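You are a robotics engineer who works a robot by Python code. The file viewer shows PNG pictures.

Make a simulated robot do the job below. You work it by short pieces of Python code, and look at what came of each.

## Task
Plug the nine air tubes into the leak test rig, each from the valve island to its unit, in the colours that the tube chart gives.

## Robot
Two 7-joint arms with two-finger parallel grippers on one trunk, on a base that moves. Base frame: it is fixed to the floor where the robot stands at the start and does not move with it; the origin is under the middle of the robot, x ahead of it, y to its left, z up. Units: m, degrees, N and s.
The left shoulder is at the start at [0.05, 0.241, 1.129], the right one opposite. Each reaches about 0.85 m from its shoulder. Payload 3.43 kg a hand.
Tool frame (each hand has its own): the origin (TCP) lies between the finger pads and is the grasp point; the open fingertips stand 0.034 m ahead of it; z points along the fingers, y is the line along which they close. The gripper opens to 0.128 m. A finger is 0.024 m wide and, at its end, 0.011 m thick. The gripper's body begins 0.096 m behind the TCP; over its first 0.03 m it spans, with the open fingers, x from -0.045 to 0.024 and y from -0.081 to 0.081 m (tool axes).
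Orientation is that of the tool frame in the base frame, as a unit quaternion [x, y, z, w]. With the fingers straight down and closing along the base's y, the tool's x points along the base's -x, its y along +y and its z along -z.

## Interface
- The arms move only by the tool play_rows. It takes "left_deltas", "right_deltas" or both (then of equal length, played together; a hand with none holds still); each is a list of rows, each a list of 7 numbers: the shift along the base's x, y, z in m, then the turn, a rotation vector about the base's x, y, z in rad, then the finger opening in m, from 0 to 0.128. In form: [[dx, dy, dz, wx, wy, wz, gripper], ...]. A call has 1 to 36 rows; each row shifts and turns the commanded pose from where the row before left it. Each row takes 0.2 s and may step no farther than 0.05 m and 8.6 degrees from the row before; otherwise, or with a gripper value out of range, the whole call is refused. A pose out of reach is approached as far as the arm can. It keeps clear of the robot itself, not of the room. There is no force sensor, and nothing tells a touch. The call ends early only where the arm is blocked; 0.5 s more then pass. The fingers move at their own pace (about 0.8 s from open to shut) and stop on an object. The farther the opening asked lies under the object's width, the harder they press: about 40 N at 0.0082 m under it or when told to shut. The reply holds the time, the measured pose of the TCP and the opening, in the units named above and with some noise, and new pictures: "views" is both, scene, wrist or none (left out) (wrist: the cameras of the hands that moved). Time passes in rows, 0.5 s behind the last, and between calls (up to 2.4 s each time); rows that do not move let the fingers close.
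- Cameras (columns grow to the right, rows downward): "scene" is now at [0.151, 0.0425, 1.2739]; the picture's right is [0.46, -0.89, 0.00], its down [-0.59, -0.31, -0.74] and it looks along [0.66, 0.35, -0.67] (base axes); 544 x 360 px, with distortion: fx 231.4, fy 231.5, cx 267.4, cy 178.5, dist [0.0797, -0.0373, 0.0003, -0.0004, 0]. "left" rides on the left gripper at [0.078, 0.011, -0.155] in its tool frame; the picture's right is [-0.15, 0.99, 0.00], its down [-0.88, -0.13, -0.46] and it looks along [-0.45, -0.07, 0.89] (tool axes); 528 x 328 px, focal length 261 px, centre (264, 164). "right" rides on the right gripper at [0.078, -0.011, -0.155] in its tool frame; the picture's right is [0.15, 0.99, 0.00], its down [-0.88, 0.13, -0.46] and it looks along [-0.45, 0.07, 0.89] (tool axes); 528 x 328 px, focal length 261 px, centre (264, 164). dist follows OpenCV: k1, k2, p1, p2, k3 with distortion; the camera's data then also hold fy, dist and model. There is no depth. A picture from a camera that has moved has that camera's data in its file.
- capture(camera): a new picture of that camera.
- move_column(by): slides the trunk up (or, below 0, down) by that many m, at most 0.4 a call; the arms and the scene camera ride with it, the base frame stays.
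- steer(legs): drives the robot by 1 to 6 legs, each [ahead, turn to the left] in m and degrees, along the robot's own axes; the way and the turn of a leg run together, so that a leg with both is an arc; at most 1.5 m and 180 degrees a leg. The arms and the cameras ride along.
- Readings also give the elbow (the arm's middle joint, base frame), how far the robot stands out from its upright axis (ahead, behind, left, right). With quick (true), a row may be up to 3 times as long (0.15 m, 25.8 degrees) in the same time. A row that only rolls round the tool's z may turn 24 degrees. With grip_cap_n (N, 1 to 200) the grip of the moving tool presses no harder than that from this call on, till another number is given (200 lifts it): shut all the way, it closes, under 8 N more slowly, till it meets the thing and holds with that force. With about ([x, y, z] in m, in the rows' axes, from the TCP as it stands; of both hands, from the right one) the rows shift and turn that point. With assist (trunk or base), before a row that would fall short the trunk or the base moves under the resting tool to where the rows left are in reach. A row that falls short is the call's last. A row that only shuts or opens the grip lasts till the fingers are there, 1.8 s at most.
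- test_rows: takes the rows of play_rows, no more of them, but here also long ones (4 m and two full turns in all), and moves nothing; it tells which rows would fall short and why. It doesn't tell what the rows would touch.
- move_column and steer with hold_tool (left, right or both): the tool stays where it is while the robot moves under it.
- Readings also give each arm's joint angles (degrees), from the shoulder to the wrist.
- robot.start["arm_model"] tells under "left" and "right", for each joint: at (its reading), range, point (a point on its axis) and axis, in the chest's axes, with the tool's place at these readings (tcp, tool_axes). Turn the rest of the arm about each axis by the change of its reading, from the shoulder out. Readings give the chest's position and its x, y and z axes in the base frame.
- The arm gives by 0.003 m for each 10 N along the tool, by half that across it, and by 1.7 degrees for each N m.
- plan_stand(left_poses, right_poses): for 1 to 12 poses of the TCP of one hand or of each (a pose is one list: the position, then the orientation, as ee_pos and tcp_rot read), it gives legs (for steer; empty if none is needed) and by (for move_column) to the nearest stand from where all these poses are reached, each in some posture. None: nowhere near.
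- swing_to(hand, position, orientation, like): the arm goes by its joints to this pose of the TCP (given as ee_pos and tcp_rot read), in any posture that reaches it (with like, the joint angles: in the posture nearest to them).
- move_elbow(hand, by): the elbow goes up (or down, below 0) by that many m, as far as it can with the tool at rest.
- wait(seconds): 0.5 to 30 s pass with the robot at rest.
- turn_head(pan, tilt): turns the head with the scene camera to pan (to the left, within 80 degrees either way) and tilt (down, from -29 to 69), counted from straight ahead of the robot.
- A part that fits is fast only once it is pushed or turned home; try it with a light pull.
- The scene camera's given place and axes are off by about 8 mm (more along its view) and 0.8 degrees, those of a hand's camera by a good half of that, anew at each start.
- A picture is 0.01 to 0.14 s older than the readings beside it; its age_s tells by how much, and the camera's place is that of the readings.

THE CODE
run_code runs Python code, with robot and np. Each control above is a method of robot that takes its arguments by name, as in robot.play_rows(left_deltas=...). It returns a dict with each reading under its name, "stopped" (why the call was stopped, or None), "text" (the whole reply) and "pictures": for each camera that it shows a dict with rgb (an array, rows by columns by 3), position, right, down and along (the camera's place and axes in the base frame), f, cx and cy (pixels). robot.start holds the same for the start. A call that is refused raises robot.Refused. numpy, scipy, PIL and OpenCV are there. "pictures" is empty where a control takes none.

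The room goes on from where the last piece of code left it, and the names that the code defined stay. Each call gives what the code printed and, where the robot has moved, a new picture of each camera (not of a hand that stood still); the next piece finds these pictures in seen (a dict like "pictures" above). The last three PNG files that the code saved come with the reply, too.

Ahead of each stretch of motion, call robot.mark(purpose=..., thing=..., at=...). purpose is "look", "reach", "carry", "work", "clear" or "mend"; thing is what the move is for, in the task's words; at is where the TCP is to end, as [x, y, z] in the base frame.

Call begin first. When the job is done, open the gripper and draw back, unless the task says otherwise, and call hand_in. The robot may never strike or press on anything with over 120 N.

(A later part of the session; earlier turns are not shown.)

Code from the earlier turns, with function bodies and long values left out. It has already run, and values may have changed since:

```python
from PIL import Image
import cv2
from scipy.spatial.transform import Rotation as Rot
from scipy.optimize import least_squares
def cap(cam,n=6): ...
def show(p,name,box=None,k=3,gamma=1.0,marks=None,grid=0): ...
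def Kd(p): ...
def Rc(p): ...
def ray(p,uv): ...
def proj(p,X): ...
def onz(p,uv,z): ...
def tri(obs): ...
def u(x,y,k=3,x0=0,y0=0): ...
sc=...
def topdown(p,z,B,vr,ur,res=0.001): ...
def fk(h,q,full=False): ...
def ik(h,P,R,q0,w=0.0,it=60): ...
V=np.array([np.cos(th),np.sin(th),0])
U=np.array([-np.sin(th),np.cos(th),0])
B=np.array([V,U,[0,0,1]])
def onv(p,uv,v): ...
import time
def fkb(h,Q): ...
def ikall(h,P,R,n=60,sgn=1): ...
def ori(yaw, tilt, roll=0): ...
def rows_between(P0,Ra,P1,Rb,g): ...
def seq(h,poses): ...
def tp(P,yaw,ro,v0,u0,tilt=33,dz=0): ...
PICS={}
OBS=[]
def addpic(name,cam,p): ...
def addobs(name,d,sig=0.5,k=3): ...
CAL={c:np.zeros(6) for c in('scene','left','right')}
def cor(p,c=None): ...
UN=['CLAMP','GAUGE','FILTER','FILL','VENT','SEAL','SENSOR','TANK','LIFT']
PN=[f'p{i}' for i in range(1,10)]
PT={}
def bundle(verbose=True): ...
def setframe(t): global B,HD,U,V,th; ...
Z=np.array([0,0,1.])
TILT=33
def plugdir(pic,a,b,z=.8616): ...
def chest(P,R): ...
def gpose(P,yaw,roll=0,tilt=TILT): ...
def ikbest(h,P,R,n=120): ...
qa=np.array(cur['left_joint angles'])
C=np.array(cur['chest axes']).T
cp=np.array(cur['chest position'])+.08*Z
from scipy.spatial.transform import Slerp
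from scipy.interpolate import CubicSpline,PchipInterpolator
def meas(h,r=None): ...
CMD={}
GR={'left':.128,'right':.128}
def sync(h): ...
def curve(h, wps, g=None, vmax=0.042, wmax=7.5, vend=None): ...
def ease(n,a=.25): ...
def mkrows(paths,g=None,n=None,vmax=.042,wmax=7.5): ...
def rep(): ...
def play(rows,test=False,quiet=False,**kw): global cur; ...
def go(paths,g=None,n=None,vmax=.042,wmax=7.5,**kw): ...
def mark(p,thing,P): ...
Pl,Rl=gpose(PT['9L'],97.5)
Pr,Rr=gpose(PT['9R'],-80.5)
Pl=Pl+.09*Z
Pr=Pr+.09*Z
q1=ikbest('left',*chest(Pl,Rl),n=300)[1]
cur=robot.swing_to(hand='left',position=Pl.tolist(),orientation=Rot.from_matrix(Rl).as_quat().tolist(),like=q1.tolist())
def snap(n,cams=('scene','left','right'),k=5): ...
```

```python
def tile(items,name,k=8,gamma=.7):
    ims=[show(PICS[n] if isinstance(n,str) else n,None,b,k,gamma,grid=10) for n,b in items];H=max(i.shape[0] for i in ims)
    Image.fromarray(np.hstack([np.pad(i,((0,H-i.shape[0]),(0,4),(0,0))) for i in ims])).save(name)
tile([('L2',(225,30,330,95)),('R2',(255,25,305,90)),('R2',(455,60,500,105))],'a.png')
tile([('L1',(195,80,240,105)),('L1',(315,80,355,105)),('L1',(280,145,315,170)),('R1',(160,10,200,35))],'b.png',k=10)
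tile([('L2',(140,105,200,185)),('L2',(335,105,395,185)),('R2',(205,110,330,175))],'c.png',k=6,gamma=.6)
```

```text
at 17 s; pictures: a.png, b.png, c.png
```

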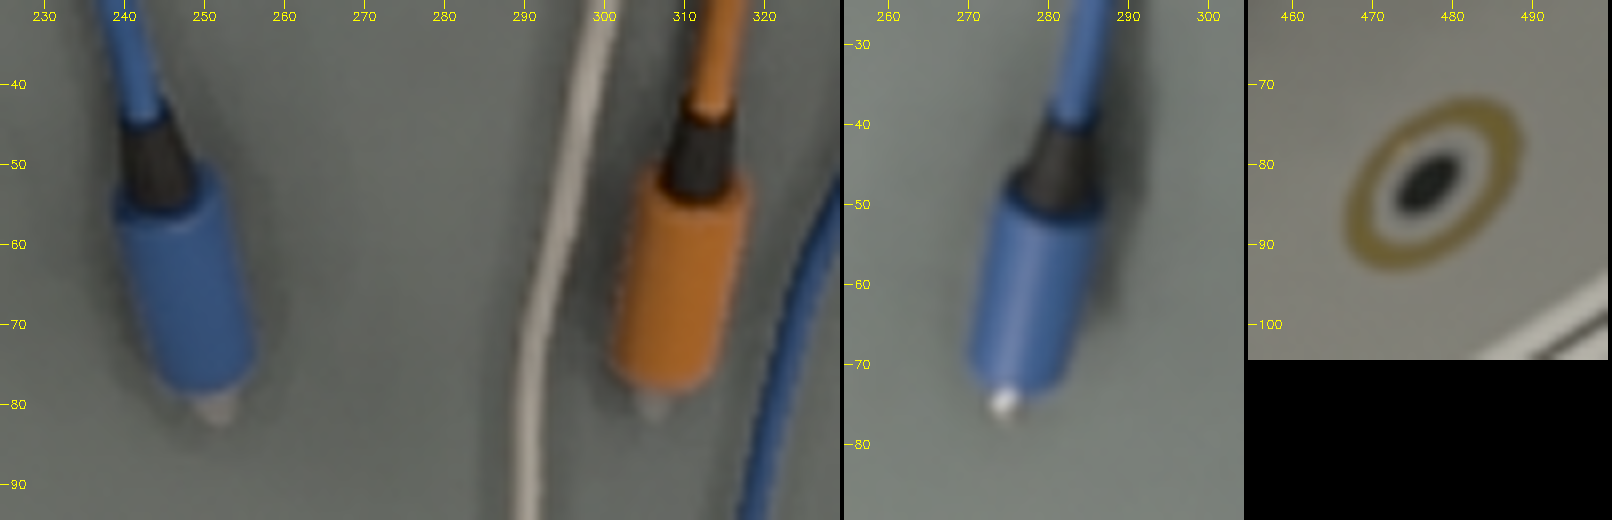

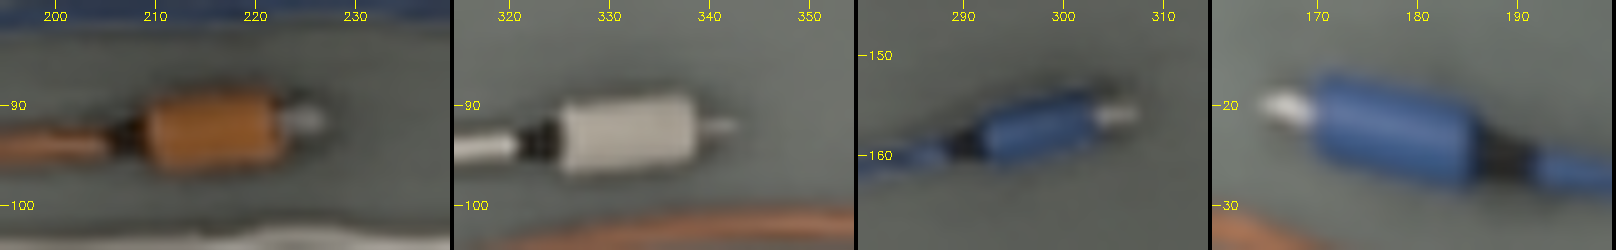

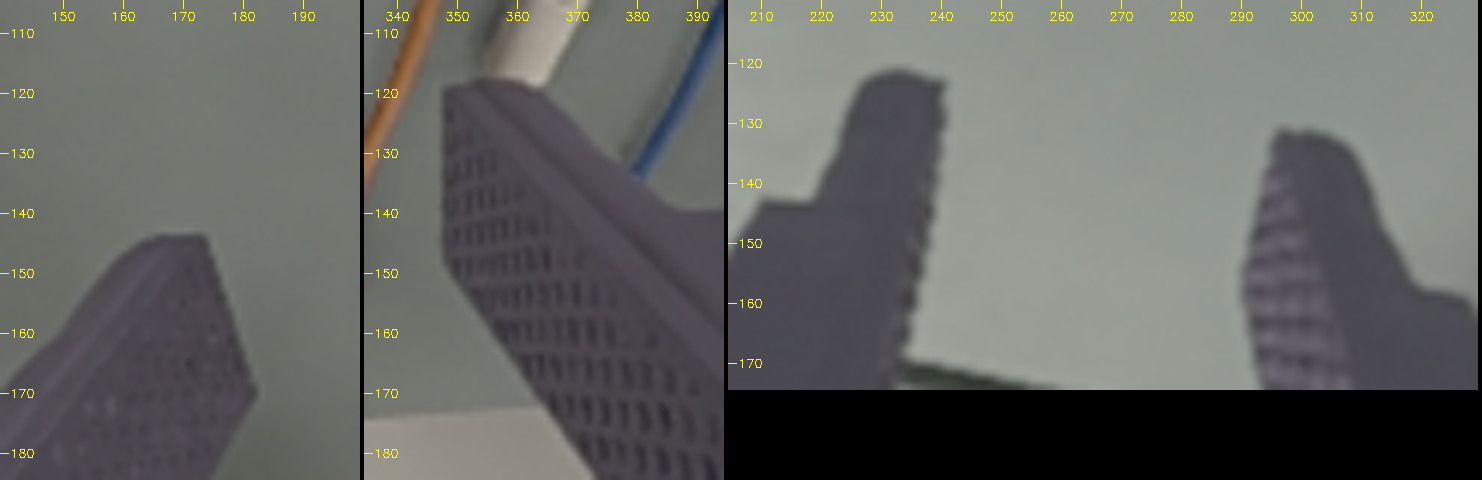

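```python
addobs('S2',{'9L':(366,851),'9R':(1208,751),'8L':(470,876),'8R':(1423,906),'7L':(51,903),'7R':(1016,930),'6L':(315,934),'6R':(1329,973),'5L':(136,958),'5R':(1164,996),'4R':(1083,1056),'3L':(127,1063),
 'FILTER':(538,585),'FILL':(613,587),'p1':(688,588),'p2':(719,589),'p3':(750,590),'p4':(781,590),'p5':(812,591),'p6':(843,592),'p7':(874,592),'p8':(905,593),'p9':(936,593),'VENT':(1015,596),'SENSOR':(1162,600)})
addobs('L2',{'9L':(743,195),'6L':(930,191),'7L':(845,501),'5L':(931,396),'4L':(980,467),'CLAMP':(106.5,526)},sig=.7)
addobs('R2',{'9R':(837,180),'8R':(461,284),'2R':(110,306),'SEAL':(1433,249),'SENSOR':(1227,401),'TANK':(1098,497)},sig=.7)
G=bundle();setframe(G[3])
from scipy.ndimage import map_coordinates
COL={1:'b',2:'o',3:'w',4:'o',5:'b',6:'o',7:'w',8:'w',9:'b'}
def samp(p,X):
    uv=proj(p,X.reshape(-1,3));return np.stack([map_coordinates(p['rgb'][...,c],[uv[:,1],uv[:,0]],order=3,mode='nearest') for c in range(3)],-1).reshape(*X.shape[:-1],3)
def feat(c,a):
    return {'b':a[...,2]-a[...,0],'o':a[...,0]-a[...,2],'w':a.mean(-1)}[c]
YAW={k:(90 if k[1]=='L' else -90) for k in sc};YAW['9L']=98;YAW['9R']=-80.5
def hv(y): return V*np.cos(np.radians(y))+U*np.sin(np.radians(y))
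for k in sorted(sc):
    o=[]
    for a,b,uv,s in OBS:
        if b!=k: continue
        p=cor(PICS[a]);ax=hv(YAW[k]);w=p['position']-PT[k];w-=ax*(w@ax);w/=np.linalg.norm(w);n=np.cross(ax,w)
        t=np.linspace(-.013,.013,105);X=PT[k]+t[:,None,None]*n+np.linspace(-.005,.005,9)[None,:,None]*ax
        f=feat(COL[int(k[0])],samp(p,X)).mean(1);bg=min(f[:8].mean(),f[-8:].mean());f=(f-bg)/(np.percentile(f,85)-bg)
        o.append((round(np.degrees(np.arctan2(w[2],-w@V))),a,round(float((f>.5).sum()*.25),1)))
    print(k,COL[int(k[0])],(B@PT[k]).round(4),sorted(o))
```

```text
scene [-0.0009 -0.0012 -0.0085  0.0051  0.0048  0.0071] [0.0014 0.0023 0.001  0.0021 0.0018 0.0015]
left [ 0.0033 -0.0047  0.0063 -0.0081  0.0025  0.0003] [0.0012 0.0023 0.0016 0.0025 0.0019 0.0016]
right [-0.0031  0.0025  0.0024  0.0018  0.0023 -0.0049] [0.0014 0.0023 0.0015 0.0031 0.002  0.0017]
zplug,zport,vport,heading [0.8568 0.8974 0.8137] 16.579012295500366 [0.0025 0.0025 0.0013 0.0027] rms 0.39080964734067897
1L b [0.3849 0.624  0.8564] [(61, 'S0', 12.0), (81, 'L1', 11.8)]
1R b [ 0.3854 -0.045   0.8566] [(61, 'S0', 12.5), (70, 'R0', 11.8), (81, 'L1', 12.2), (88, 'R1', 12.5)]
2L o [0.4068 0.2798 0.8571] [(59, 'S0', 12.0), (68, 'R0', 12.0), (73, 'L0', 12.2), (79, 'L1', 12.5), (86, 'R1', 12.8)]
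2R o [ 0.4076 -0.3896  0.8563] [(59, 'S0', 12.0), (137, 'R2', 10.5)]
3L w [0.4298 0.5059 0.8572] [(57, 'S0', 11.0), (71, 'L0', 11.2), (73, 'S1', 11.8), (75, 'S2', 12.0), (76, 'L1', 11.5), (83, 'R1', 11.8)]
3R w [ 0.4306 -0.1637  0.8567] [(57, 'S0', 10.2), (66, 'R0', 10.8), (83, 'R1', 10.8)]
4L o [0.4534 0.6073 0.8571] [(54, 'S0', 12.5), (69, 'L0', 12.0), (74, 'L1', 12.0), (120, 'L2', 11.8)]
4R o [ 0.4541 -0.0623  0.8571] [(54, 'S0', 11.8), (63, 'R0', 12.0), (69, 'L0', 12.5), (70, 'S1', 12.2), (73, 'S2', 12.2), (74, 'L1', 12.2), (80, 'R1', 12.2)]
5L b [0.4877 0.5459 0.8565] [(52, 'S0', 12.2), (66, 'L0', 11.8), (66, 'S1', 11.5), (70, 'S2', 11.8), (76, 'R1', 12.0), (112, 'L2', 11.5)]
5R b [ 0.4883 -0.1227  0.857 ] [(51, 'S0', 14.2), (60, 'R0', 16.5), (65, 'L0', 15.8), (66, 'S1', 17.0), (69, 'S2', 14.8), (70, 'L1', 16.2), (76, 'R1', 13.8)]
6L o [0.5063 0.4366 0.8569] [(50, 'S0', 13.2), (64, 'L0', 12.5), (64, 'S1', 12.2), (68, 'S2', 12.0), (69, 'L1', 12.5), (74, 'R1', 12.8), (107, 'L2', 11.8)]
6R o [ 0.5069 -0.2328  0.8568] [(50, 'S0', 12.2), (58, 'R0', 12.5), (64, 'S1', 12.2), (68, 'S2', 12.5), (74, 'R1', 12.2)]
7L w [0.5197 0.6319 0.857 ] [(49, 'S0', 10.8), (63, 'L0', 11.5), (66, 'S2', 11.5), (67, 'L1', 11.2), (72, 'R1', 11.8), (103, 'L2', 12.8)]
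7R w [ 0.5219 -0.0377  0.8572] [(49, 'S0', 10.5), (57, 'R0', 11.8), (62, 'L0', 11.5), (62, 'S1', 11.2), (66, 'S2', 11.2), (67, 'L1', 11.8), (72, 'R1', 12.5)]
8L w [0.5463 0.3491 0.8569] [(47, 'S0', 10.0), (55, 'R0', 11.0), (60, 'S1', 11.2), (64, 'S2', 11.8), (65, 'L1', 11.2)]
8R w [ 0.553  -0.3205  0.8564] [(47, 'S0', 10.0), (55, 'R0', 10.5), (59, 'S1', 11.0), (63, 'S2', 11.0), (69, 'R1', 10.8), (110, 'R2', 9.5)]
9L b [0.564  0.4338 0.8569] [(42, 'S0', 12.2), (54, 'S1', 11.8), (57, 'L0', 12.0), (59, 'S2', 12.0), (63, 'L1', 12.2), (63, 'R1', 12.5), (84, 'L2', 12.0)]
9R b [ 0.6724 -0.2266  0.8565] [(42, 'S0', 12.5), (54, 'S1', 12.2), (57, 'L0', 12.8), (59, 'S2', 12.5), (63, 'R1', 11.8), (85, 'R2', 11.8)]
at 17 s; pictures: none, as the robot has not moved
```

```python
NOM={}
for h,s_ in(('left',1),('right',-1)):
    Ms=[];
    for n,r in (('0',robot.start),):
        p=PICS[h[0].upper()+n];P,R=meas(h,r);print(h,R.T@(p['position']-P))
def toolcam(h):
    s_=1 if h=='left' else -1
    R=np.array([[-.1458*s_,-.8802,-.4516],[.9893,-.1297*s_,-.0666*s_],[0,-.4565,.8897]]);a,_,b=np.linalg.svd(R);R=a@b
    return dict(position=np.array([.078,.011*s_,-.155]),right=R[:,0],down=R[:,1],along=R[:,2],f=261.,cx=264.,cy=164.,cam=h)
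def fc(w): return np.array([[x,y*w/2,.034] for y in(-1,1) for x in(.012,-.012)])
print(proj(cor(toolcam('left')),fc(.128)));print(proj(toolcam('left'),fc(.128)))
print(proj(cor(toolcam('right')),fc(.128)));print(proj(toolcam('right'),fc(.128)));print(proj(cor(toolcam('right')),fc(.04)))
tile([('L0',(160,135,195,180)),('L0',(335,110,370,160)),('L1',(160,135,195,180)),('L1',(335,110,370,160))],'a.png',k=11,gamma=.6)
tile([('R0',(160,105,195,155)),('R0',(335,130,370,175)),('R1',(160,105,195,155)),('R1',(335,130,370,175))],'b.png',k=11,gamma=.6)
```

```text
left [ 0.0784  0.0101 -0.1543]
right [ 0.0781 -0.0107 -0.1561]
[[173.1294 143.5892]
 [182.3314 171.1436]
 [344.8689 119.693 ]
 [344.9512 149.7235]]
[[180.9631 140.2656]
 [189.4447 167.2582]
 [347.3076 116.938 ]
 [347.358  146.283 ]]
[[183.4316 112.9381]
 [183.0502 142.858 ]
 [351.4946 137.5909]
 [342.5531 165.0103]]
[[180.6924 116.938 ]
 [180.642  146.283 ]
 [347.0369 140.2656]
 [338.5553 167.2582]]
[[242.9116 121.6631]
 [239.4155 150.6862]
 [295.4076 129.3636]
 [289.24   157.606 ]]
at 17 s; pictures: a.png, b.png
```

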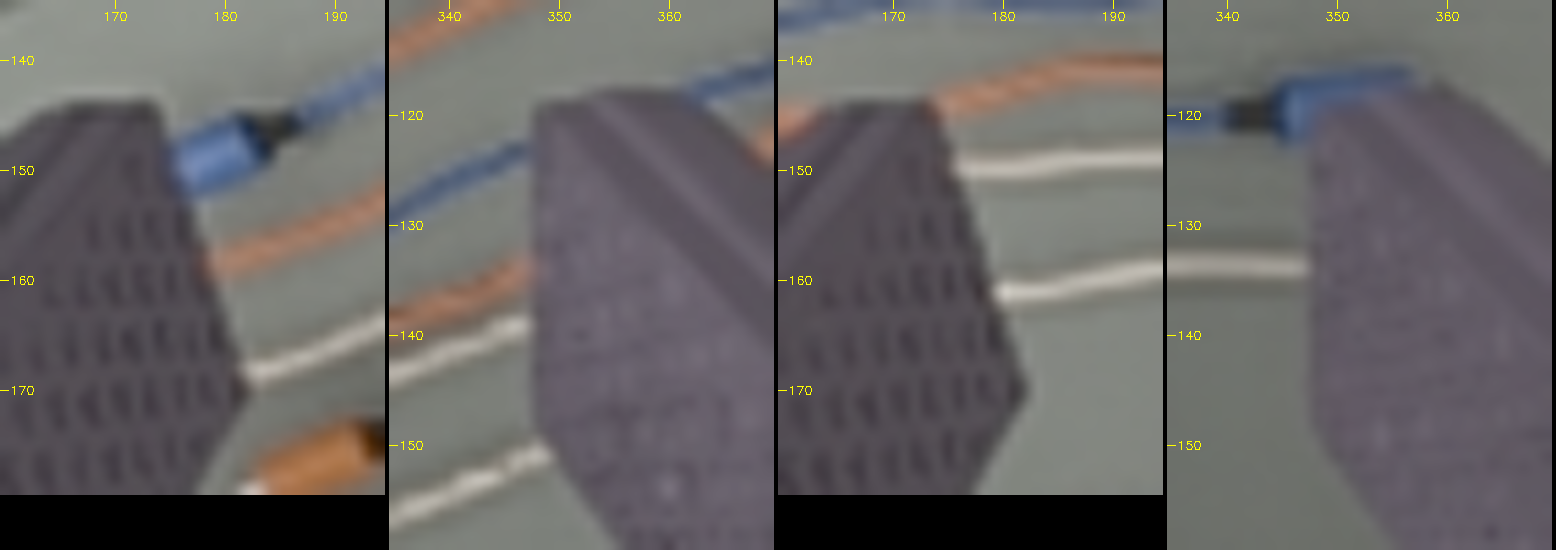

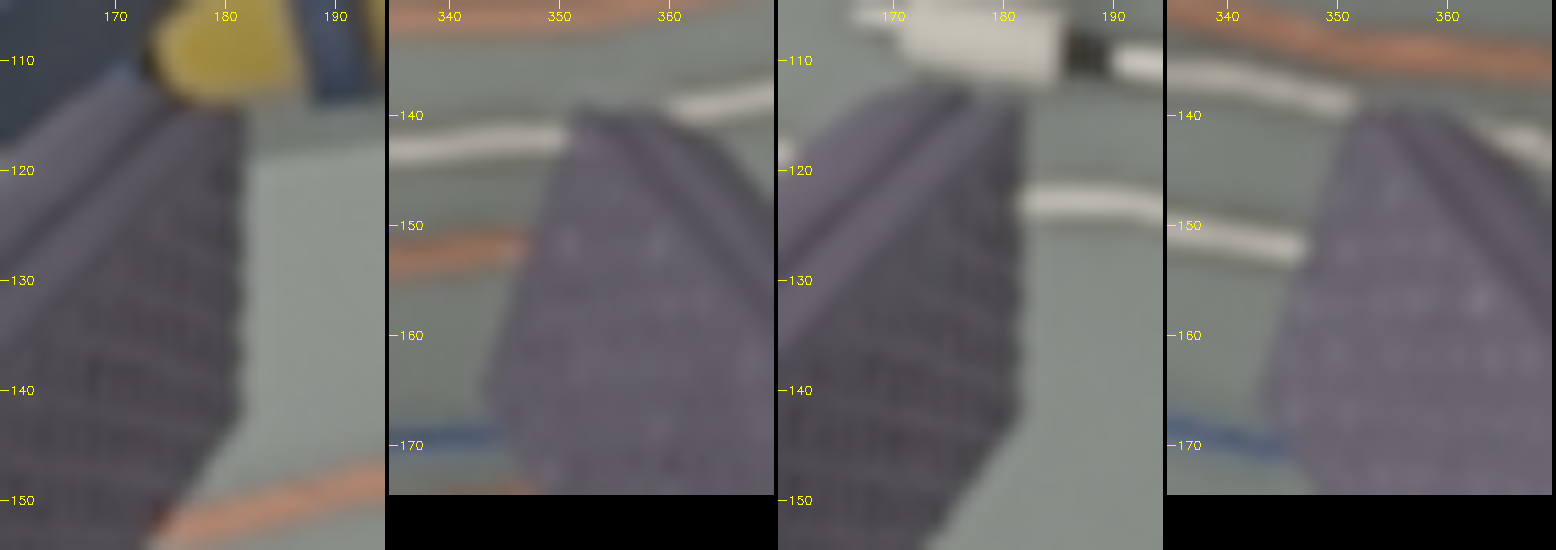

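```python
from scipy.optimize import minimize
from scipy.ndimage import gaussian_filter
def fitport(p,X0,rmax=.0105,search=0,angs=None):
    rr=np.linspace(.0005,rmax,20);aa=np.linspace(0,2*np.pi,48,endpoint=False) if angs is None else np.radians(angs)
    D=rr[:,None,None]*(np.cos(aa)[:,None]*U+np.sin(aa)[:,None]*Z)
    uv=proj(p,X0);x0,y0=int(uv[0])-40,int(uv[1])-40
    def S(X):
        uv=proj(p,X.reshape(-1,3));return np.stack([map_coordinates(p['rgb'][...,c],[uv[:,1],uv[:,0]],order=1,mode='nearest') for c in range(3)],-1).reshape(*X.shape[:-1],3)
    def res(d):
        a=S(X0+(d[0]*U+d[1]*Z)*1e-3+D);return ((a-a.mean(1,keepdims=True))*np.sqrt(rr/rmax)[:,None,None]).ravel()/max(a.std((0,1)).mean(),1)
    d0=np.zeros(2)
    if search:
        g=np.arange(-search,search+.1,.75);d0=min(([a,b] for a in g for b in g),key=lambda d:(res(d)**2).sum())
    s=least_squares(lambda d:res(d-10),np.array(d0)+10,diff_step=.01);d=s.x-10
    X=X0+(d[0]*U+d[1]*Z)*1e-3;return proj(p,X),d,np.sqrt(np.mean(s.fun**2)),S(X+D).mean(1)
uv,d,e,prof=fitport(cor(PICS['R2']),PT['SEAL'],search=2);print(uv,d,e);print(np.c_[np.linspace(.5,10.5,20),prof].round(1))
DIM=dict(r=.006,L=.025,sl=.009,sr=.0023,bl=.009,b0=.0042,b1=.003,tr=.002)
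ang=np.linspace(0,2*np.pi,24,endpoint=False)
def rings(c,ax,t0,r0,t1,r1):
    a=np.cross(ax,[.01,.02,1.]);a/=np.linalg.norm(a);b=np.cross(ax,a);C=np.cos(ang)[:,None]*a+np.sin(ang)[:,None]*b
    return np.vstack([c+ax*t0+r0*C,c+ax*t1+r1*C])
def layers(p,c,ax,box,D=None,extra=(),sig=.8):
    D=D or DIM;h=D['L']/2;ss=8;x0,y0,x1,y1=box
    parts=[(3,rings(c,ax,h,D['sr'],h+D['sl'],D['sr']*.8)),(1,rings(c,ax,-h,D['r'],h,D['r'])),(2,rings(c,ax,-h-D['bl'],D['b1'],-h,D['b0'])),(4,rings(c,ax,-h-D['bl']-.012,D['tr'],-h-D['bl'],D['tr']))]
    if (p['position']-c)@ax>0: parts=parts[::-1]
    im=np.zeros(((y1-y0)*ss,(x1-x0)*ss),np.uint8)
    for k,X in list(parts)+list(extra):
        q=((proj(p,X)-[x0,y0]+.5)*ss-.5)*16;cv2.fillConvexPoly(im,cv2.convexHull(np.round(q).astype(np.int32)),int(k),8,4)
    out=[gaussian_filter((im==k).reshape(y1-y0,ss,x1-x0,ss).mean((1,3)),sig,mode='nearest') for k in range(1,6)]
    return np.stack(out,-1)
def plugbox(p,c,ax,m=6):
    q=proj(p,rings(c,ax,-.024,.007,.024,.007));H,W=p['rgb'].shape[:2]
    return (max(0,int(q[:,0].min())-m),max(0,int(q[:,1].min())-m),min(W,int(q[:,0].max())+m),min(H,int(q[:,1].max())+m))
def plugres(p,col,c,ax,box,W,D=None,extra=(),ret=False):
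    a=p['rgb'][box[1]:box[3],box[0]:box[2]];Lr=layers(p,c,ax,box,D,extra,sig={'left':.7,'right':.9,'scene':.8}[p['cam']])
    yy,xx=np.mgrid[:a.shape[0],:a.shape[1]];bg=1-Lr.sum(-1)
    A=np.c_[Lr.reshape(-1,5),bg.ravel(),(bg*(xx-xx.mean())/20).ravel(),(bg*(yy-yy.mean())/20).ravel()]*W.reshape(-1,1)
    lum=a.mean(-1);y=(np.stack([lum*(.35 if col!='w' else 1),a[...,0]-a[...,2]],-1)).reshape(-1,2)*W.reshape(-1,1)
    co=np.linalg.solve(A.T@A+1e-6*np.eye(8),A.T@y);r=A@co-y
    return (r.ravel()/max(np.abs(co[0]-co[5]).max(),5)) if not ret else co
def plugW(p,c,ax,box,grow=.003):
    q=proj(p,rings(c,ax,-.024,.006+grow,.024,.006+grow))-box[:2];W=np.zeros((box[3]-box[1],box[2]-box[0]),np.uint8)
    cv2.fillConvexPoly(W,cv2.convexHull(np.round(q).astype(np.int32)),1);return W.astype(float)
def lsq(f,x0,step,it=12,prior=None):
    x=np.array(x0,float);step=np.array(step,float)
    for i in range(it):
        r=f(x);J=np.stack([(f(x+e*step)-f(x-e*step))/2 for e in np.eye(len(x))],1)
        d=-np.linalg.solve(J.T@J+1e-4*np.eye(len(x)),J.T@r);d*=min(1,5/max(abs(d).max(),1e-9));x+=d*step
        if abs(d).max()<.1:break
    return x,np.sqrt(np.mean(f(x)**2))
def fitplug(p,col,c0,yaw,fityaw=True):
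    c=c0.copy()
    for rep_ in range(2):
        ax=hv(yaw);box=plugbox(p,c,ax);W=plugW(p,c,ax,box,.005 if rep_==0 else .003)
        f=lambda x:np.r_[plugres(p,col,c+x[0]*V+x[1]*U,hv(yaw+x[2]),box,W),x[2]*(.03 if fityaw else 10)]
        x,e=lsq(f,[0,0,0],[.0003,.0003,1.],it=7);c=c+x[0]*V+x[1]*U;yaw+=x[2]
    return c,yaw,e
t0=time.time()
for n,k in(('L2','9L'),('L1','9L'),('S2','9L'),('R2','9R'),('R1','9R'),('L2','6L'),('R2','8R'),('L1','8L')):
    c,y,e=fitplug(cor(PICS[n]),COL[int(k[0])],PT[k],YAW[k]);print(n,k,B@c,(B@(c-PT[k])*1e3).round(1),round(y,1),round(e,3))
print(time.time()-t0)
```

```text
[477.1287  82.5936] [-0.1423  0.0067] 0.07902806266721851
[[ 0.5 13.4 15.1 13. ]
 [ 1.  13.5 14.9 12.8]
 [ 1.6 16.3 17.3 15. ]
 [ 2.1 24.7 25.2 22.4]
 [ 2.6 41.2 41.5 37.8]
 [ 3.1 61.4 61.1 56.2]
 [ 3.7 78.8 77.8 71.1]
 [ 4.2 89.1 87.  78. ]
 [ 4.7 92.3 88.5 75.9]
 [ 5.2 88.8 82.7 65.3]
 [ 5.8 81.2 72.8 49.8]
 [ 6.3 75.4 65.1 37.4]
 [ 6.8 72.9 61.8 32. ]
 [ 7.3 73.1 62.6 34. ]
 [ 7.9 76.8 68.  43.8]
 [ 8.4 83.8 77.3 58.4]
 [ 8.9 90.6 86.4 72.1]
 [ 9.4 93.8 91.3 80.1]
 [10.  94.2 92.7 83. ]
 [10.5 93.8 92.8 83.7]]
L2 9L [0.5636 0.4339 0.8569] [-0.3  0.1  0. ] 99.2 0.05
L1 9L [0.5644 0.4329 0.8569] [ 0.4 -0.9  0. ] 98.0 0.032
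S2 9L [0.564  0.431  0.8569] [ 0.  -2.8  0. ] 99.2 0.027
R2 9R [ 0.672  -0.2257  0.8565] [-0.4  1.   0. ] -81.3 0.061
R1 9R [ 0.6722 -0.2248  0.8565] [-0.2  1.9  0. ] -79.3 0.038
L2 6L [0.5057 0.4367 0.8569] [-0.7  0.1  0. ] 91.4 0.054
R2 8R [ 0.552  -0.3199  0.8564] [-1.   0.6  0. ] -92.1 0.157
L1 8L [0.5467 0.3493 0.8569] [0.5 0.2 0. ] 88.3 0.049
1.5970237255096436
at 17 s; pictures: none, as the robot has not moved
```

```python
for n,k in(('L1','1L'),('L1','2L'),('L1','3L'),('L1','9L'),('R1','1R'),('R1','4R'),('R1','3R'),('S1','4R'),('L2','9L'),('R2','9R'),('L2','6L')):
    p=cor(PICS[n]);col=COL[int(k[0])];c,y,e=fitplug(p,col,PT[k],YAW[k]);box=plugbox(p,c,hv(y));W=plugW(p,c,hv(y),box)
    def f(x):
        D=dict(DIM,r=x[2],L=x[3],sl=x[4],bl=x[5]);return plugres(p,col,c+x[0]*V+x[1]*U,hv(y),box,W,D)
    x,e=lsq(f,[0,0,.006,.025,.009,.009],[.0003,.0003,.0002,.0004,.0005,.0005]);print(n,k,(x*1e3).round(1),round(e,3))
```

```text
L1 1L [ 0.   0.   5.7 24.  19.4  9.7] 0.027
L1 2L [-0.   0.   5.9 23.1  9.3 10. ] 0.025
L1 3L [ 0.  -0.1  5.4 24.5 17.5  8.8] 0.042
L1 9L [ 0.  -0.1  5.8 23.7 11.5  9.1] 0.029
R1 1R [ 0.  -0.2  5.9 23.1  8.7 10.3] 0.025
R1 4R [-0.  -0.1  5.8 23.3  9.  10.6] 0.021
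R1 3R [-0.1 -0.   4.9 24.5  7.  10. ] 0.043
S1 4R [ 0.  -0.1  5.9 22.8  4.7 11.2] 0.028
L2 9L [-0.   0.2  5.8 23.4  9.5 10.3] 0.04
R2 9R [ 0.  -0.3  5.7 22.9  4.1 11.1] 0.043
L2 6L [-0.1  0.1  5.6 24.1  7.5 10. ] 0.046
at 17 s; pictures: none, as the robot has not moved
```

```python
DIM.update(L=.0238,bl=.010,r=.0059)
new=[]
for a,b,uv,s in OBS:
    p=cor(PICS[a])
    if b in sc:
        col=COL[int(b[0])];c,y,e=fitplug(p,col,PT[b],YAW[b],False);q=proj(p,c)
        if np.linalg.norm(q-uv)>2.5 or e>.07: print('skip',a,b,(q-uv).round(1),round(e,3));continue
        new.append((a,b,q,.4 if col=='w' else .3))
    else:
        if (a,b) in (('L1','FILTER'),('L1','FILL'),('L1','p9')): continue
        q,d,e,_=fitport(p,PT[b],rmax=.0115)
        if np.linalg.norm(q-uv)>1: print('port',a,b,(q-uv).round(1),round(e,3));continue
        new.append((a,b,q,.2))
OBS0=OBS;OBS=new
FOB=[('left',.128,i,uv) for i,uv in enumerate([(173.7,143.7),(182.3,170.2),(347.4,118.9),(347.5,148.5)])]+[('right',.128,i,uv) for i,uv in enumerate([(181.9,113.8),(181.7,142.8),(351.5,139.0),(343.0,165.3)])]+[('right',.04,0,(241,122.7)),('right',.04,2,(295.7,131)),('right',.04,3,(289.8,157))]
PICS['L0']['tcp']=meas('left',robot.start);PICS['R0']['tcp']=meas('right',robot.start)
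PICS['L1']['tcp']=(np.array([0.2613,0.4664,1.2263]),Rot.from_quat([-0.167,0.986,0,0]).as_matrix());PICS['R1']['tcp']=(np.array([0.3945,0.2295,1.169]),Rot.from_quat([-0.168,0.986,0,0]).as_matrix())
def viatcp(p,T=None):
    if p['cam']=='scene': return p
    P,R=T or p['tcp'];t=toolcam(p['cam']);q=dict(p);q['position']=P+R@t['position']
    for k in('right','down','along'): q[k]=R@t[k]
    return q
def camtcp(p):
    t=toolcam(p['cam']);R=Rc(p);a,_,b=np.linalg.svd(R);R=a@b@Rc(t).T;return p['position']-R@t['position'],R
def fproj(p,X):
    Y=(X-p['position'])@Rc(p);n=Y[:,:2]/Y[:,2:]
    if 'dist' in p:
        k1,k2,p1,p2,_=p['dist'];r2=(n**2).sum(1);x,y=n.T;g=1+k1*r2+k2*r2*r2
        n=np.c_[x*g+2*p1*x*y+p2*(r2+2*x*x),y*g+p1*(r2+2*y*y)+2*p2*x*y]
    return n*[p['f'],p.get('fy',p['f'])]+[p['cx'],p['cy']]
DP={}
def bundle(src=lambda p:p,sp=.0004,sr=.001,verbose=True):
    names=sorted({o[1] for o in OBS});pn=sorted({o[0] for o in OBS});idx={n:i for i,n in enumerate(names)};N=len(names)
    grp={a:([idx[o[1]] for o in OBS if o[0]==a],np.array([o[2] for o in OBS if o[0]==a]),np.array([o[3] for o in OBS if o[0]==a])) for a in pn}
    pl=[idx[n] for n in names if n in sc];po=[idx[n] for n in names if n in UN+PN];ps={a:src(PICS[a]) for a in pn};pi=[idx[n] for n in PN]
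    def f(x):
        cal=dict(zip(CAL,x[:18].reshape(3,6)));zp,zo,vo,hd,dy,hw,zf,u1,pitch=x[18:27];X=x[27:27+3*N].reshape(-1,3);D=x[27+3*N:].reshape(-1,6);r=[]
        for j,a in enumerate(pn):
            i,uv,s=grp[a];r.append(((fproj(cor(ps[a],cal[ps[a]['cam']]+D[j]),X[i])-uv)/s[:,None]).ravel())
        tc={h:cor(toolcam(h),cal[h]) for h in('left','right')}
        for h,w,i,uv in FOB: r.append((fproj(tc[h],np.array([[hw*(1 if i%2==0 else -1),(w/2+dy)*(-1 if i<2 else 1),zf]]))[0]-uv)/.5)
        for c in cal: r.append(cal[c]/(np.r_[[.006]*3,[.010]*3] if c=='scene' else np.r_[[.0035]*3,[.006]*3]))
        r.append((D/np.r_[[sp]*3,[sr]*3]).ravel());r.append([dy/.0015,(hw-.012)/.001,(zf-.034)/.0007])
        r.append((X[pl,2]-zp)/.0003);r.append((X[po,2]-zo)/.0002);r.append((X[po,:2]@[np.cos(hd),np.sin(hd)]-vo)/.0003)
        r.append((X[pi,:2]@[-np.sin(hd),np.cos(hd)]-(u1-pitch*np.arange(9)))/.0001)
        return np.concatenate(r)
    x0=np.r_[np.concatenate(list(CAL.values())),G[:4],0,.012,.034,.23,.031,np.concatenate([PT[n] for n in names]),np.zeros(6*len(pn))]
    s=least_squares(f,x0,x_scale=.001,loss='soft_l1',f_scale=2);x=s.x
    for i,c in enumerate(CAL): CAL[c]=x[6*i:6*i+6]
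    for n in names: PT[n]=x[27+3*idx[n]:30+3*idx[n]]
    for j,a in enumerate(pn): DP[a]=x[27+3*N+6*j:33+3*N+6*j]
    sd=np.sqrt(np.diag(np.linalg.inv(s.jac.T@s.jac)))
    if verbose:
        for i,c in enumerate(CAL): print(c,(CAL[c]*1e3).round(1),(sd[6*i:6*i+6]*1e3).round(1))
        print('zplug,zport,vport,hd,dy,hw,zf,u1,pitch',x[18:27],sd[18:22],'hd',np.degrees(x[21]).round(2),'cost',round(s.cost,1),len(s.fun))
    return x[18:27]
print('via tcp');G=bundle(viatcp)
print('camera poses');G=bundle();setframe(G[3])
for a in DP:
    print(a,(DP[a]*1e3).round(1),end=' ')
    if a[0]!='S': P,R=camtcp(PICS[a]);print((B@(P-PICS[a]['tcp'][0])*1e3).round(1),np.degrees(B@Rot.from_matrix(R@PICS[a]['tcp'][1].T).as_rotvec()).round(2))
    else: print()
```

```text
skip S0 8R [-1.  -0.5] 0.071
skip S1 8R [-1.1 -0. ] 0.071
skip L2 7L [ 0.3 -0.3] 0.076
skip R2 8R [-0.6  0.5] 0.144
skip R2 2R [ 0.1 -0.2] 0.071
via tcp
scene [-2.7 -2.6 -8.5  4.3  5.5  6.5] [0.8 0.9 0.5 1.4 1.3 0.9]
left [ 2.2 -3.8  6.1 -6.8  3.3  0.1] [0.3 0.5 0.5 1.3 1.2 1. ]
right [-2.9  1.5  1.1 -2.1  3.5 -4.6] [0.3 0.5 0.6 1.7 1.3 1.1]
zplug,zport,vport,hd,dy,hw,zf,u1,pitch [0.8568 0.8984 0.8135 0.2908 0.0009 0.0116 0.0339 0.2338 0.031 ] [0.0008 0.0009 0.0008 0.0013] hd 16.66 cost 24.7 450
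camera poses
scene [-2.3 -3.2 -9.6  3.6  5.2  6.9] [0.8 0.9 0.5 1.4 1.3 0.9]
left [ 2.  -3.5  5.  -5.7  4.   0.1] [0.3 0.5 0.5 1.3 1.2 1. ]
right [-2.9  2.1  0.6  0.2  3.6 -4.8] [0.3 0.5 0.6 1.7 1.3 1. ]
zplug,zport,vport,hd,dy,hw,zf,u1,pitch [0.8576 0.8989 0.813  0.2904 0.0011 0.0116 0.0337 0.2339 0.031 ] [0.0008 0.0008 0.0007 0.0013] hd 16.64 cost 22.3 450
L0 [ 0.1 -0.1  0.1  0.6  0.2 -0.1] [-0.3 -1.  -0.4] [-0.07 -0.14 -0.04]
L1 [ 0.1  0.3 -0.1 -1.1 -0.  -0.5] [-0.3 -0.3  0.9] [ 0.06  0.08 -0.01]
L2 [ 0.1 -0.2 -0.1  0.3  0.3  0.4] [-0.4  0.9 -0.1] [0.04 0.01 0.02]
R0 [ 0.1 -0.2  0.1  0.6  0.1 -0.1] [0.1 0.1 1.1] [-0.08 -0.03  0.01]
R1 [-0.   0.1 -0.1 -0.4  0.2  0. ] [ 0.3 -0.6  0.8] [ 0.07  0.02 -0.05]
R2 [-0.   0.1 -0.  -0.3 -0.   0.1] [-1.4 -1.2  0.5] [ 0.08 -0.14  0.1 ]
S0 [ 0.1  0.1 -0.2  0.  -0.  -0.2] 
S1 [-0.1 -0.   0.1  0.   0.1  0.2] 
S2 [ 0.  -0.1  0.1  0.   0.   0.1]
at 17 s; pictures: none, as the robot has not moved
```

```python
ZP=G[0];ZT=ZP-.006
HP={}
def look(hs=('left','right'),k=5):
    global NP
    NP+=1
    for h in hs:
        p=cap(h,k);p['tcp']=meas(h);p['w']=cur[h+'_gripper_width'];p['cmd']=CMD[h];p['name']=h[0].upper()+str(NP);addpic(p['name'],h,p);HP[h]=p
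        P,R=camtcp(p);print(p['name'],'cam-cmd',(B@(P-CMD[h][0])*1e3).round(1),np.degrees(B@Rot.from_matrix(R@CMD[h][1].T).as_rotvec()).round(2),'cam-tcp',(B@(P-p['tcp'][0])*1e3).round(1))
NP=2
for h,n in(('left','L2'),('right','R2')): HP[h]=PICS[n];HP[h]['cmd']=CMD[h]
def aim(h,P,R):
    p=HP[h];Pc,Rc_=camtcp(p);return P+p['cmd'][0]-Pc,R@Rc_.T@p['cmd'][1]
def grasp_pose(c,yaw,dz=0.):
    R=ori(HD+yaw,TILT);tip=c-.0008*hv(yaw);tip[2]=ZT+.012*np.sin(np.radians(TILT))+dz
    return tip-.034*R[:,2],R
GP={}
def locate(h,k,c0=None,yaw=None):
    c0=(PT[k] if c0 is None else c0).copy();c0[2]=ZP
    c,y,e=fitplug(cor(HP[h]),COL[int(k[0])],c0,YAW[k] if yaw is None else yaw);print(k,B@c,'shift',(B@(c-c0)*1e3).round(1),'yaw',round(y,1),'fit',round(e,3));GP[h]=(c,y);return c,y
def overlay(p,c,ax,k=6,m=25,pts=()):
    box=plugbox(p,c,ax,m);b=show(p,None,box,k,.7,marks=[proj(p,x) for x in pts]);h_=DIM['L']/2
    for X in(rings(c,ax,-h_,DIM['r'],h_,DIM['r']),rings(c,ax,h_,DIM['sr'],h_+DIM['sl'],DIM['sr']*.8)):
        q=(proj(p,X)-box[:2]+.5)*k;cv2.polylines(b,[cv2.convexHull(q.round().astype(np.int32))],True,(0,255,0),1)
    return b
def side(ims,name):
    H=max(i.shape[0] for i in ims);Image.fromarray(np.hstack([np.pad(i,((0,H-i.shape[0]),(0,4),(0,0))) for i in ims])).save(name)
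locate('left','9L');locate('right','9R')
tg={h:aim(h,*grasp_pose(*GP[h],dz=.0003)) for h in GP}
mark('reach','blue air tube, both plugs',tg['right'][0])
go({h:[(tg[h][0]+.02*Z,tg[h][1]),tg[h]] for h in tg},g={'left':.026,'right':.026},n=7)
look()
side([overlay(cor(HP[h]),GP[h][0],hv(GP[h][1])) for h in GP],'a.png')
```

```text
9L [0.5651 0.4329 0.8576] shift [0.  0.5 0. ] yaw 99.3 fit 0.041
9R [ 0.6718 -0.2244  0.8576] shift [-0.2  0.2  0. ] yaw -81.4 fit 0.05
t 18.8 rows 7
right at [ 0.6676 -0.2045  0.8864] err mm [0.3 0.6 0.5] deg [-0.26 -0.35  0.15] w 0.0263 q [  97   30 -125   87 -103   85  -37] el [ 0.48 -0.28  1.23]
left at [0.5703 0.4151 0.8875] err mm [2.1 1.8 0. ] deg [-0.02 -0.08 -0.14] w 0.0263 q [  99   32 -126   98  -98   89  -18] el [0.44 0.49 1.24]
L3 cam-cmd [1.8 2.1 0.5] [-0.06 -0.12 -0.13] cam-tcp [-0.3  0.4  0.4]
R3 cam-cmd [-1.   1.3  1.5] [-0.21 -0.19  0.09] cam-tcp [-1.3  0.7  0.9]
at 19 s; pictures: scene, right, left, a.png
```

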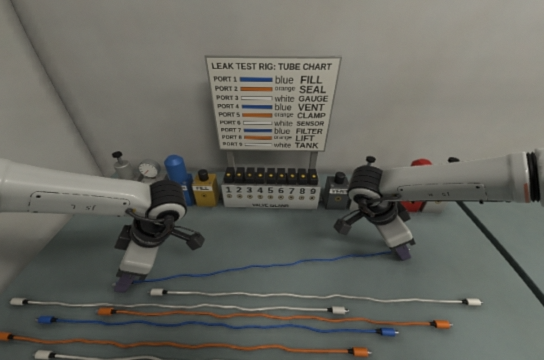

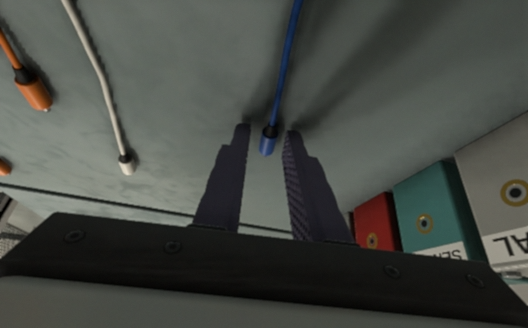

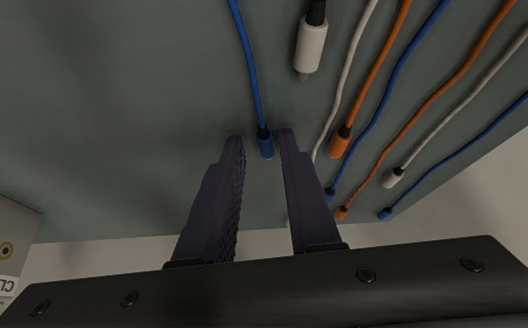

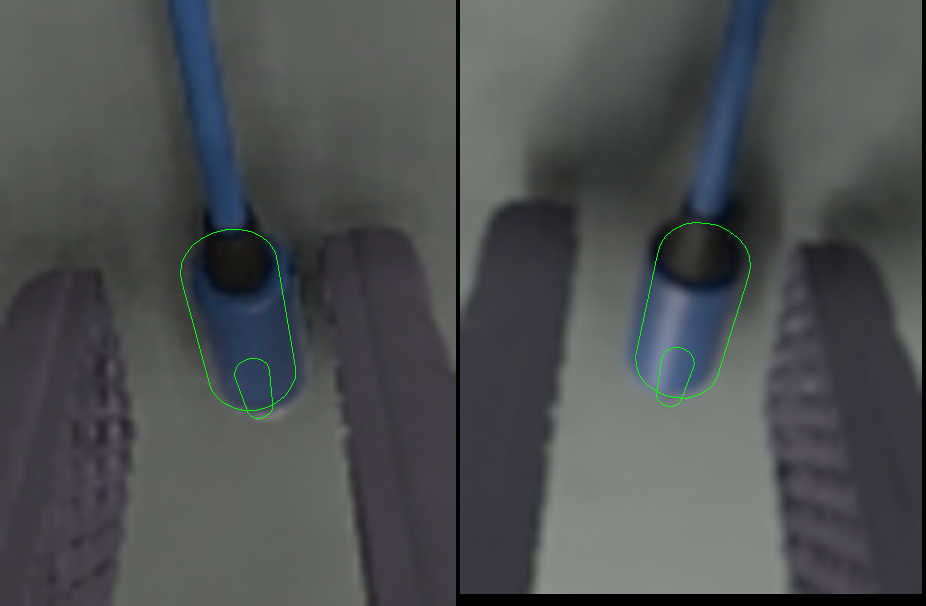

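```python
def obsplugs(n,keys,sig=.3):
    p=cor(PICS[n])
    for k in keys:
        col=COL[int(k[0])];c,y,e=fitplug(p,col,PT[k],YAW[k],False);print(n,k,(B@(c-PT[k])*1e3).round(1),round(e,3))
        if e<.085: OBS.append((n,k,proj(p,c),sig*(1.5 if col=='w' else 1)))
def obsports(n,keys,search=2.25):
    p=cor(PICS[n])
    for k in keys:
        q,d,e,_=fitport(p,PT[k],search=search);print(n,k,'du,dz',d.round(2),round(e,3))
        if e<.25: OBS.append((n,k,q,.2))
YAW['9L']=99;YAW['9R']=-81
obsplugs('L3',['9L','8L','6L','3L']);obsplugs('R3',['9R','6R']);obsports('R3',['SENSOR','TANK'])
for h,n in(('left','L3'),('right','R3')):
    p=cor(HP[h]);c,y,e=fitplug(p,'b',GP[h][0],GP[h][1]);P,R=camtcp(HP[h]);print(h,'plug in tool',(R.T@(c-P)*1e3).round(1),y,e)
    Pg,Rg=grasp_pose(*GP[h],.0003);print('   wanted',(Rg.T@(GP[h][0]-Pg)*1e3).round(1))
sv=(dict(CAL),dict(PT))
G2=bundle(sp=.0015,sr=.002)
for a in sorted(DP):
    if a[0]!='S':
        p=PICS[a];Pt=camtcp(cor(p,DP[a]))[0]
        print(a,'true-cam',(B@(Pt-camtcp(p)[0])*1e3).round(1),'true-tcp',(B@(Pt-p['tcp'][0])*1e3).round(1),'true-cmd',(B@(Pt-p['cmd'][0])*1e3).round(1) if 'cmd' in p else '')
print(cur['text'])
```

```text
L3 9L [-1.3  0.6  0. ] 0.066
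L3 8L [-2.3  1.   0. ] 0.13
L3 6L [-2.2  1.4  0. ] 0.078
L3 3L [-4.   3.7  0. ] 0.218
R3 9R [-1.3 -0.8  0. ] 0.088
R3 6R [-1.9 -0.5  0. ] 0.099
R3 SENSOR du,dz [-0.37 -0.28] 0.21
R3 TANK du,dz [-0.7  -1.12] 0.452
left plug in tool [ 0.9  3.6 35.4] 99.03307879226035 0.06592778455524814
   wanted [-0.2  0.  35.1]
right plug in tool [-2.3  1.  37. ] -81.00970327442538 0.08803090184141316
   wanted [-0.2 -0.  35.1]
scene [-2.5 -3.6 -9.3  2.6  5.7  6.7] [1.4 1.5 1.3 2.1 2.  1.6]
left [ 2.1 -3.3  5.3 -5.   3.5  0.4] [0.5 0.6 0.9 2.  2.  1.5]
right [-2.8  1.9  0.7 -0.3  3.2 -4.9] [0.5 0.6 0.9 2.6 2.1 1.6]
zplug,zport,vport,hd,dy,hw,zf,u1,pitch [0.8579 0.899  0.8125 0.2908 0.0011 0.0116 0.0338 0.2333 0.0309] [0.0012 0.0013 0.0013 0.002 ] hd 16.66 cost 19.7 468
L0 true-cam [ 0.1  0.2 -0.3] true-tcp [-0.2 -0.8 -0.7] true-cmd 
L1 true-cam [ 0.6 -0.1  0.5] true-tcp [ 0.3 -0.3  1.3] true-cmd 
L2 true-cam [-0.6 -0.7 -0. ] true-tcp [-1.   0.2 -0.1] true-cmd [-0.5 -0.2 -0.5]
L3 true-cam [ 0.8  0.1 -0.7] true-tcp [ 0.5  0.4 -0.3] true-cmd [ 2.6  2.2 -0.2]
R0 true-cam [-0.3  0.4 -0.6] true-tcp [-0.3  0.6  0.5] true-cmd 
R1 true-cam [-0.1 -0.1  0.1] true-tcp [ 0.2 -0.6  0.9] true-cmd 
R2 true-cam [-0.4  0.1  0.4] true-tcp [-1.7 -1.1  0.9] true-cmd [ 1.2 -0.2  1.5]
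R3 true-cam [0.1 0.  0.2] true-tcp [-1.2  0.7  1.1] true-cmd [-0.9  1.3  1.7]
time: 18.8
left_ee_pos: [0.4276, 0.561, 0.8875]
left_tcp_rot: [0.813, -0.509, -0.238, -0.152]
left_gripper_width: 0.0263
left_joint angles: [99.2, 32.4, -126.1, 97.6, -97.5, 89.1, -18.4]
left_elbow: [0.2789, 0.5989, 1.2444]
right_ee_pos: [0.6982, -0.0048, 0.8864]
right_tcp_rot: [0.512, 0.81, -0.152, 0.242]
right_gripper_width: 0.0263
right_joint angles: [97.2, 30.2, -124.6, 86.9, -103.3, 85.3, -36.9]
right_elbow: [0.5425, -0.1297, 1.233]
left joints allow a turn about the tool's z of: [150.0, -190.0]
right joints allow a turn about the tool's z of: [210.0, -130.0]
trunk travel left (down, up): [-0.38, 0.021]
robot x, y, heading: [0.1104, 0.1247, 19.4]
stands out: [0.575, 0.28, 0.466, 0.457]
chest position: [0.1094, 0.1247, 1.2102]
chest axes: [[0.944, 0.3301, 0.0], [-0.3301, 0.944, 0.0001], [0.0, -0.0001, 1.0]]
head pan, tilt: [-0.1, 38.1]
at 19 s; pictures: none, as the robot has not moved
```

```python
G=bundle(sp=.0008,sr=.0015,verbose=False);setframe(G[3]);ZP=G[0];ZT=ZP-.006
dl=CMD['left'][1][:,1]*.0033-.0006*Z
dr=CMD['right'][1][:,1]*.001+hv(-81)*.002-.0008*Z
mark('reach','blue air tube, both plugs',CMD['right'][0]+dr)
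play({'left':[np.r_[dl,0,0,0,.022],np.r_[np.zeros(6),0]],'right':[np.r_[dr,0,0,0,.022],np.r_[np.zeros(6),0]]})
look()
for h in HP:
    p=cor(HP[h]);c,y,e=fitplug(p,'b',GP[h][0],GP[h][1]);P,R=camtcp(HP[h]);print(h,'plug in tool',(R.T@(c-P)*1e3).round(1),y,e);GP[h]=(c,y)
side([overlay(cor(HP[h]),GP[h][0],hv(GP[h][1]),k=9,m=16) for h in GP],'a.png')
```

```text
t 19.6 rows 2
right at [ 0.669  -0.2067  0.8851] err mm [0.5 0.6 0. ] deg [-0.26 -0.35  0.15] w 0.0109 q [  97   30 -125   87 -103   85  -37] el [ 0.48 -0.28  1.23]
left at [0.566  0.412  0.8871] err mm [ 0.8 -0.5  0.2] deg [ 0.05 -0.16 -0.17] w 0.0111 q [  99   33 -126   99  -98   89  -18] el [0.44 0.5  1.24]
L4 cam-cmd [ 0.   1.6 -0.6] [-0.06 -0.19 -0.27] cam-tcp [-0.8  2.1 -0.9]
R4 cam-cmd [-0.1  0.3  1.7] [-0.19 -0.27  0.15] cam-tcp [-0.6 -0.3  1.6]
left plug in tool [ 1.9 -0.1 32.7] 98.14304222402797 0.13450557684907813
right plug in tool [-2.1  0.7 36.1] -79.89935588827817 0.18431470252431414
at 20 s; pictures: scene, right, left, a.png
```

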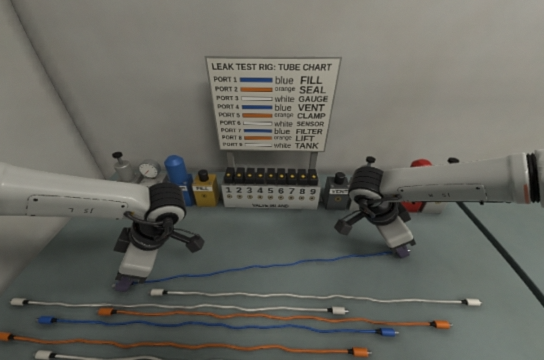

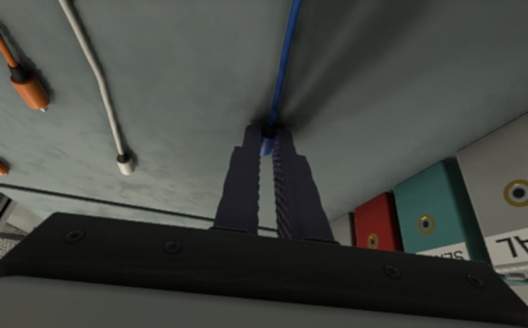

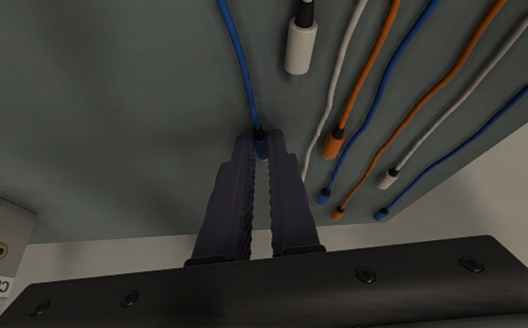

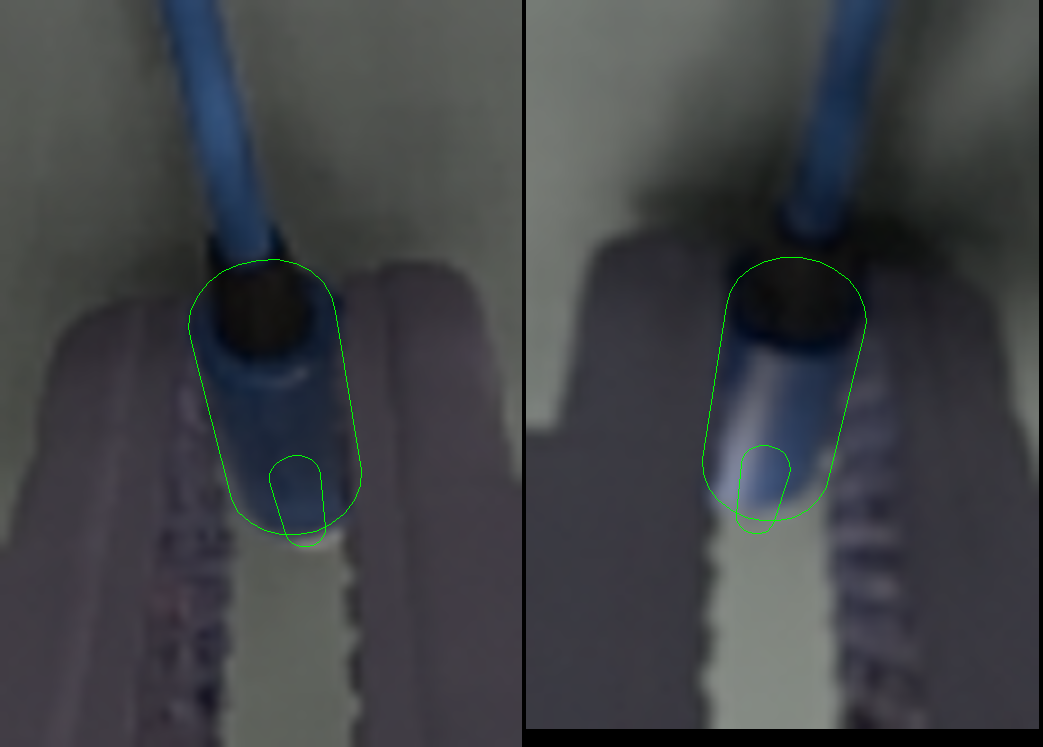

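```python
AX=np.array([-np.cos(np.radians(TILT)),0,np.sin(np.radians(TILT))]);UP=np.array([-np.sin(np.radians(TILT)),0,-np.cos(np.radians(TILT))]);TIPC=np.array([0,0,.034])
def tcam(p):
    q=cor(toolcam(p['cam']));q['rgb']=p['rgb'];return q
def strip(p,up=-.0008,al=np.linspace(-.05,.03,321)):
    # colours along the top line of a plug held at height 'up' over the fingertip centre
    q=tcam(p);X=TIPC+(up+DIM['r'])*UP+al[:,None,None]*AX+np.linspace(-.001,.001,5)[None,:,None]*np.array([0,1,0])
    return al*1e3,samp(q,X).mean(1)
def plotstrips(ps,name):
    ims=[]
    for p in ps:
        al,a=strip(p);im=np.full((260,len(al)*4,3),255,np.uint8)
        for t in range(-50,31,5):
            x=int((t+50)*16);cv2.line(im,(x,0),(x,259),(210,210,210),1);cv2.putText(im,str(t),(x+2,12),0,.4,(0,0,0),1)
        for c,colr in enumerate(((220,0,0),(0,160,0),(0,0,220))): cv2.polylines(im,[np.c_[np.arange(len(al))*4,258-a[:,c]*240/max(a.max(),1)].astype(np.int32)],False,colr,1)
        cv2.putText(im,p.get('name',''),(5,40),0,.7,(0,0,0),1);ims.append(im)
    Image.fromarray(np.vstack(ims)).save(name)
plotstrips([PICS[n] for n in('L4','R4','L3','R3')],'a.png')
```

```text
at 20 s; pictures: a.png
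```

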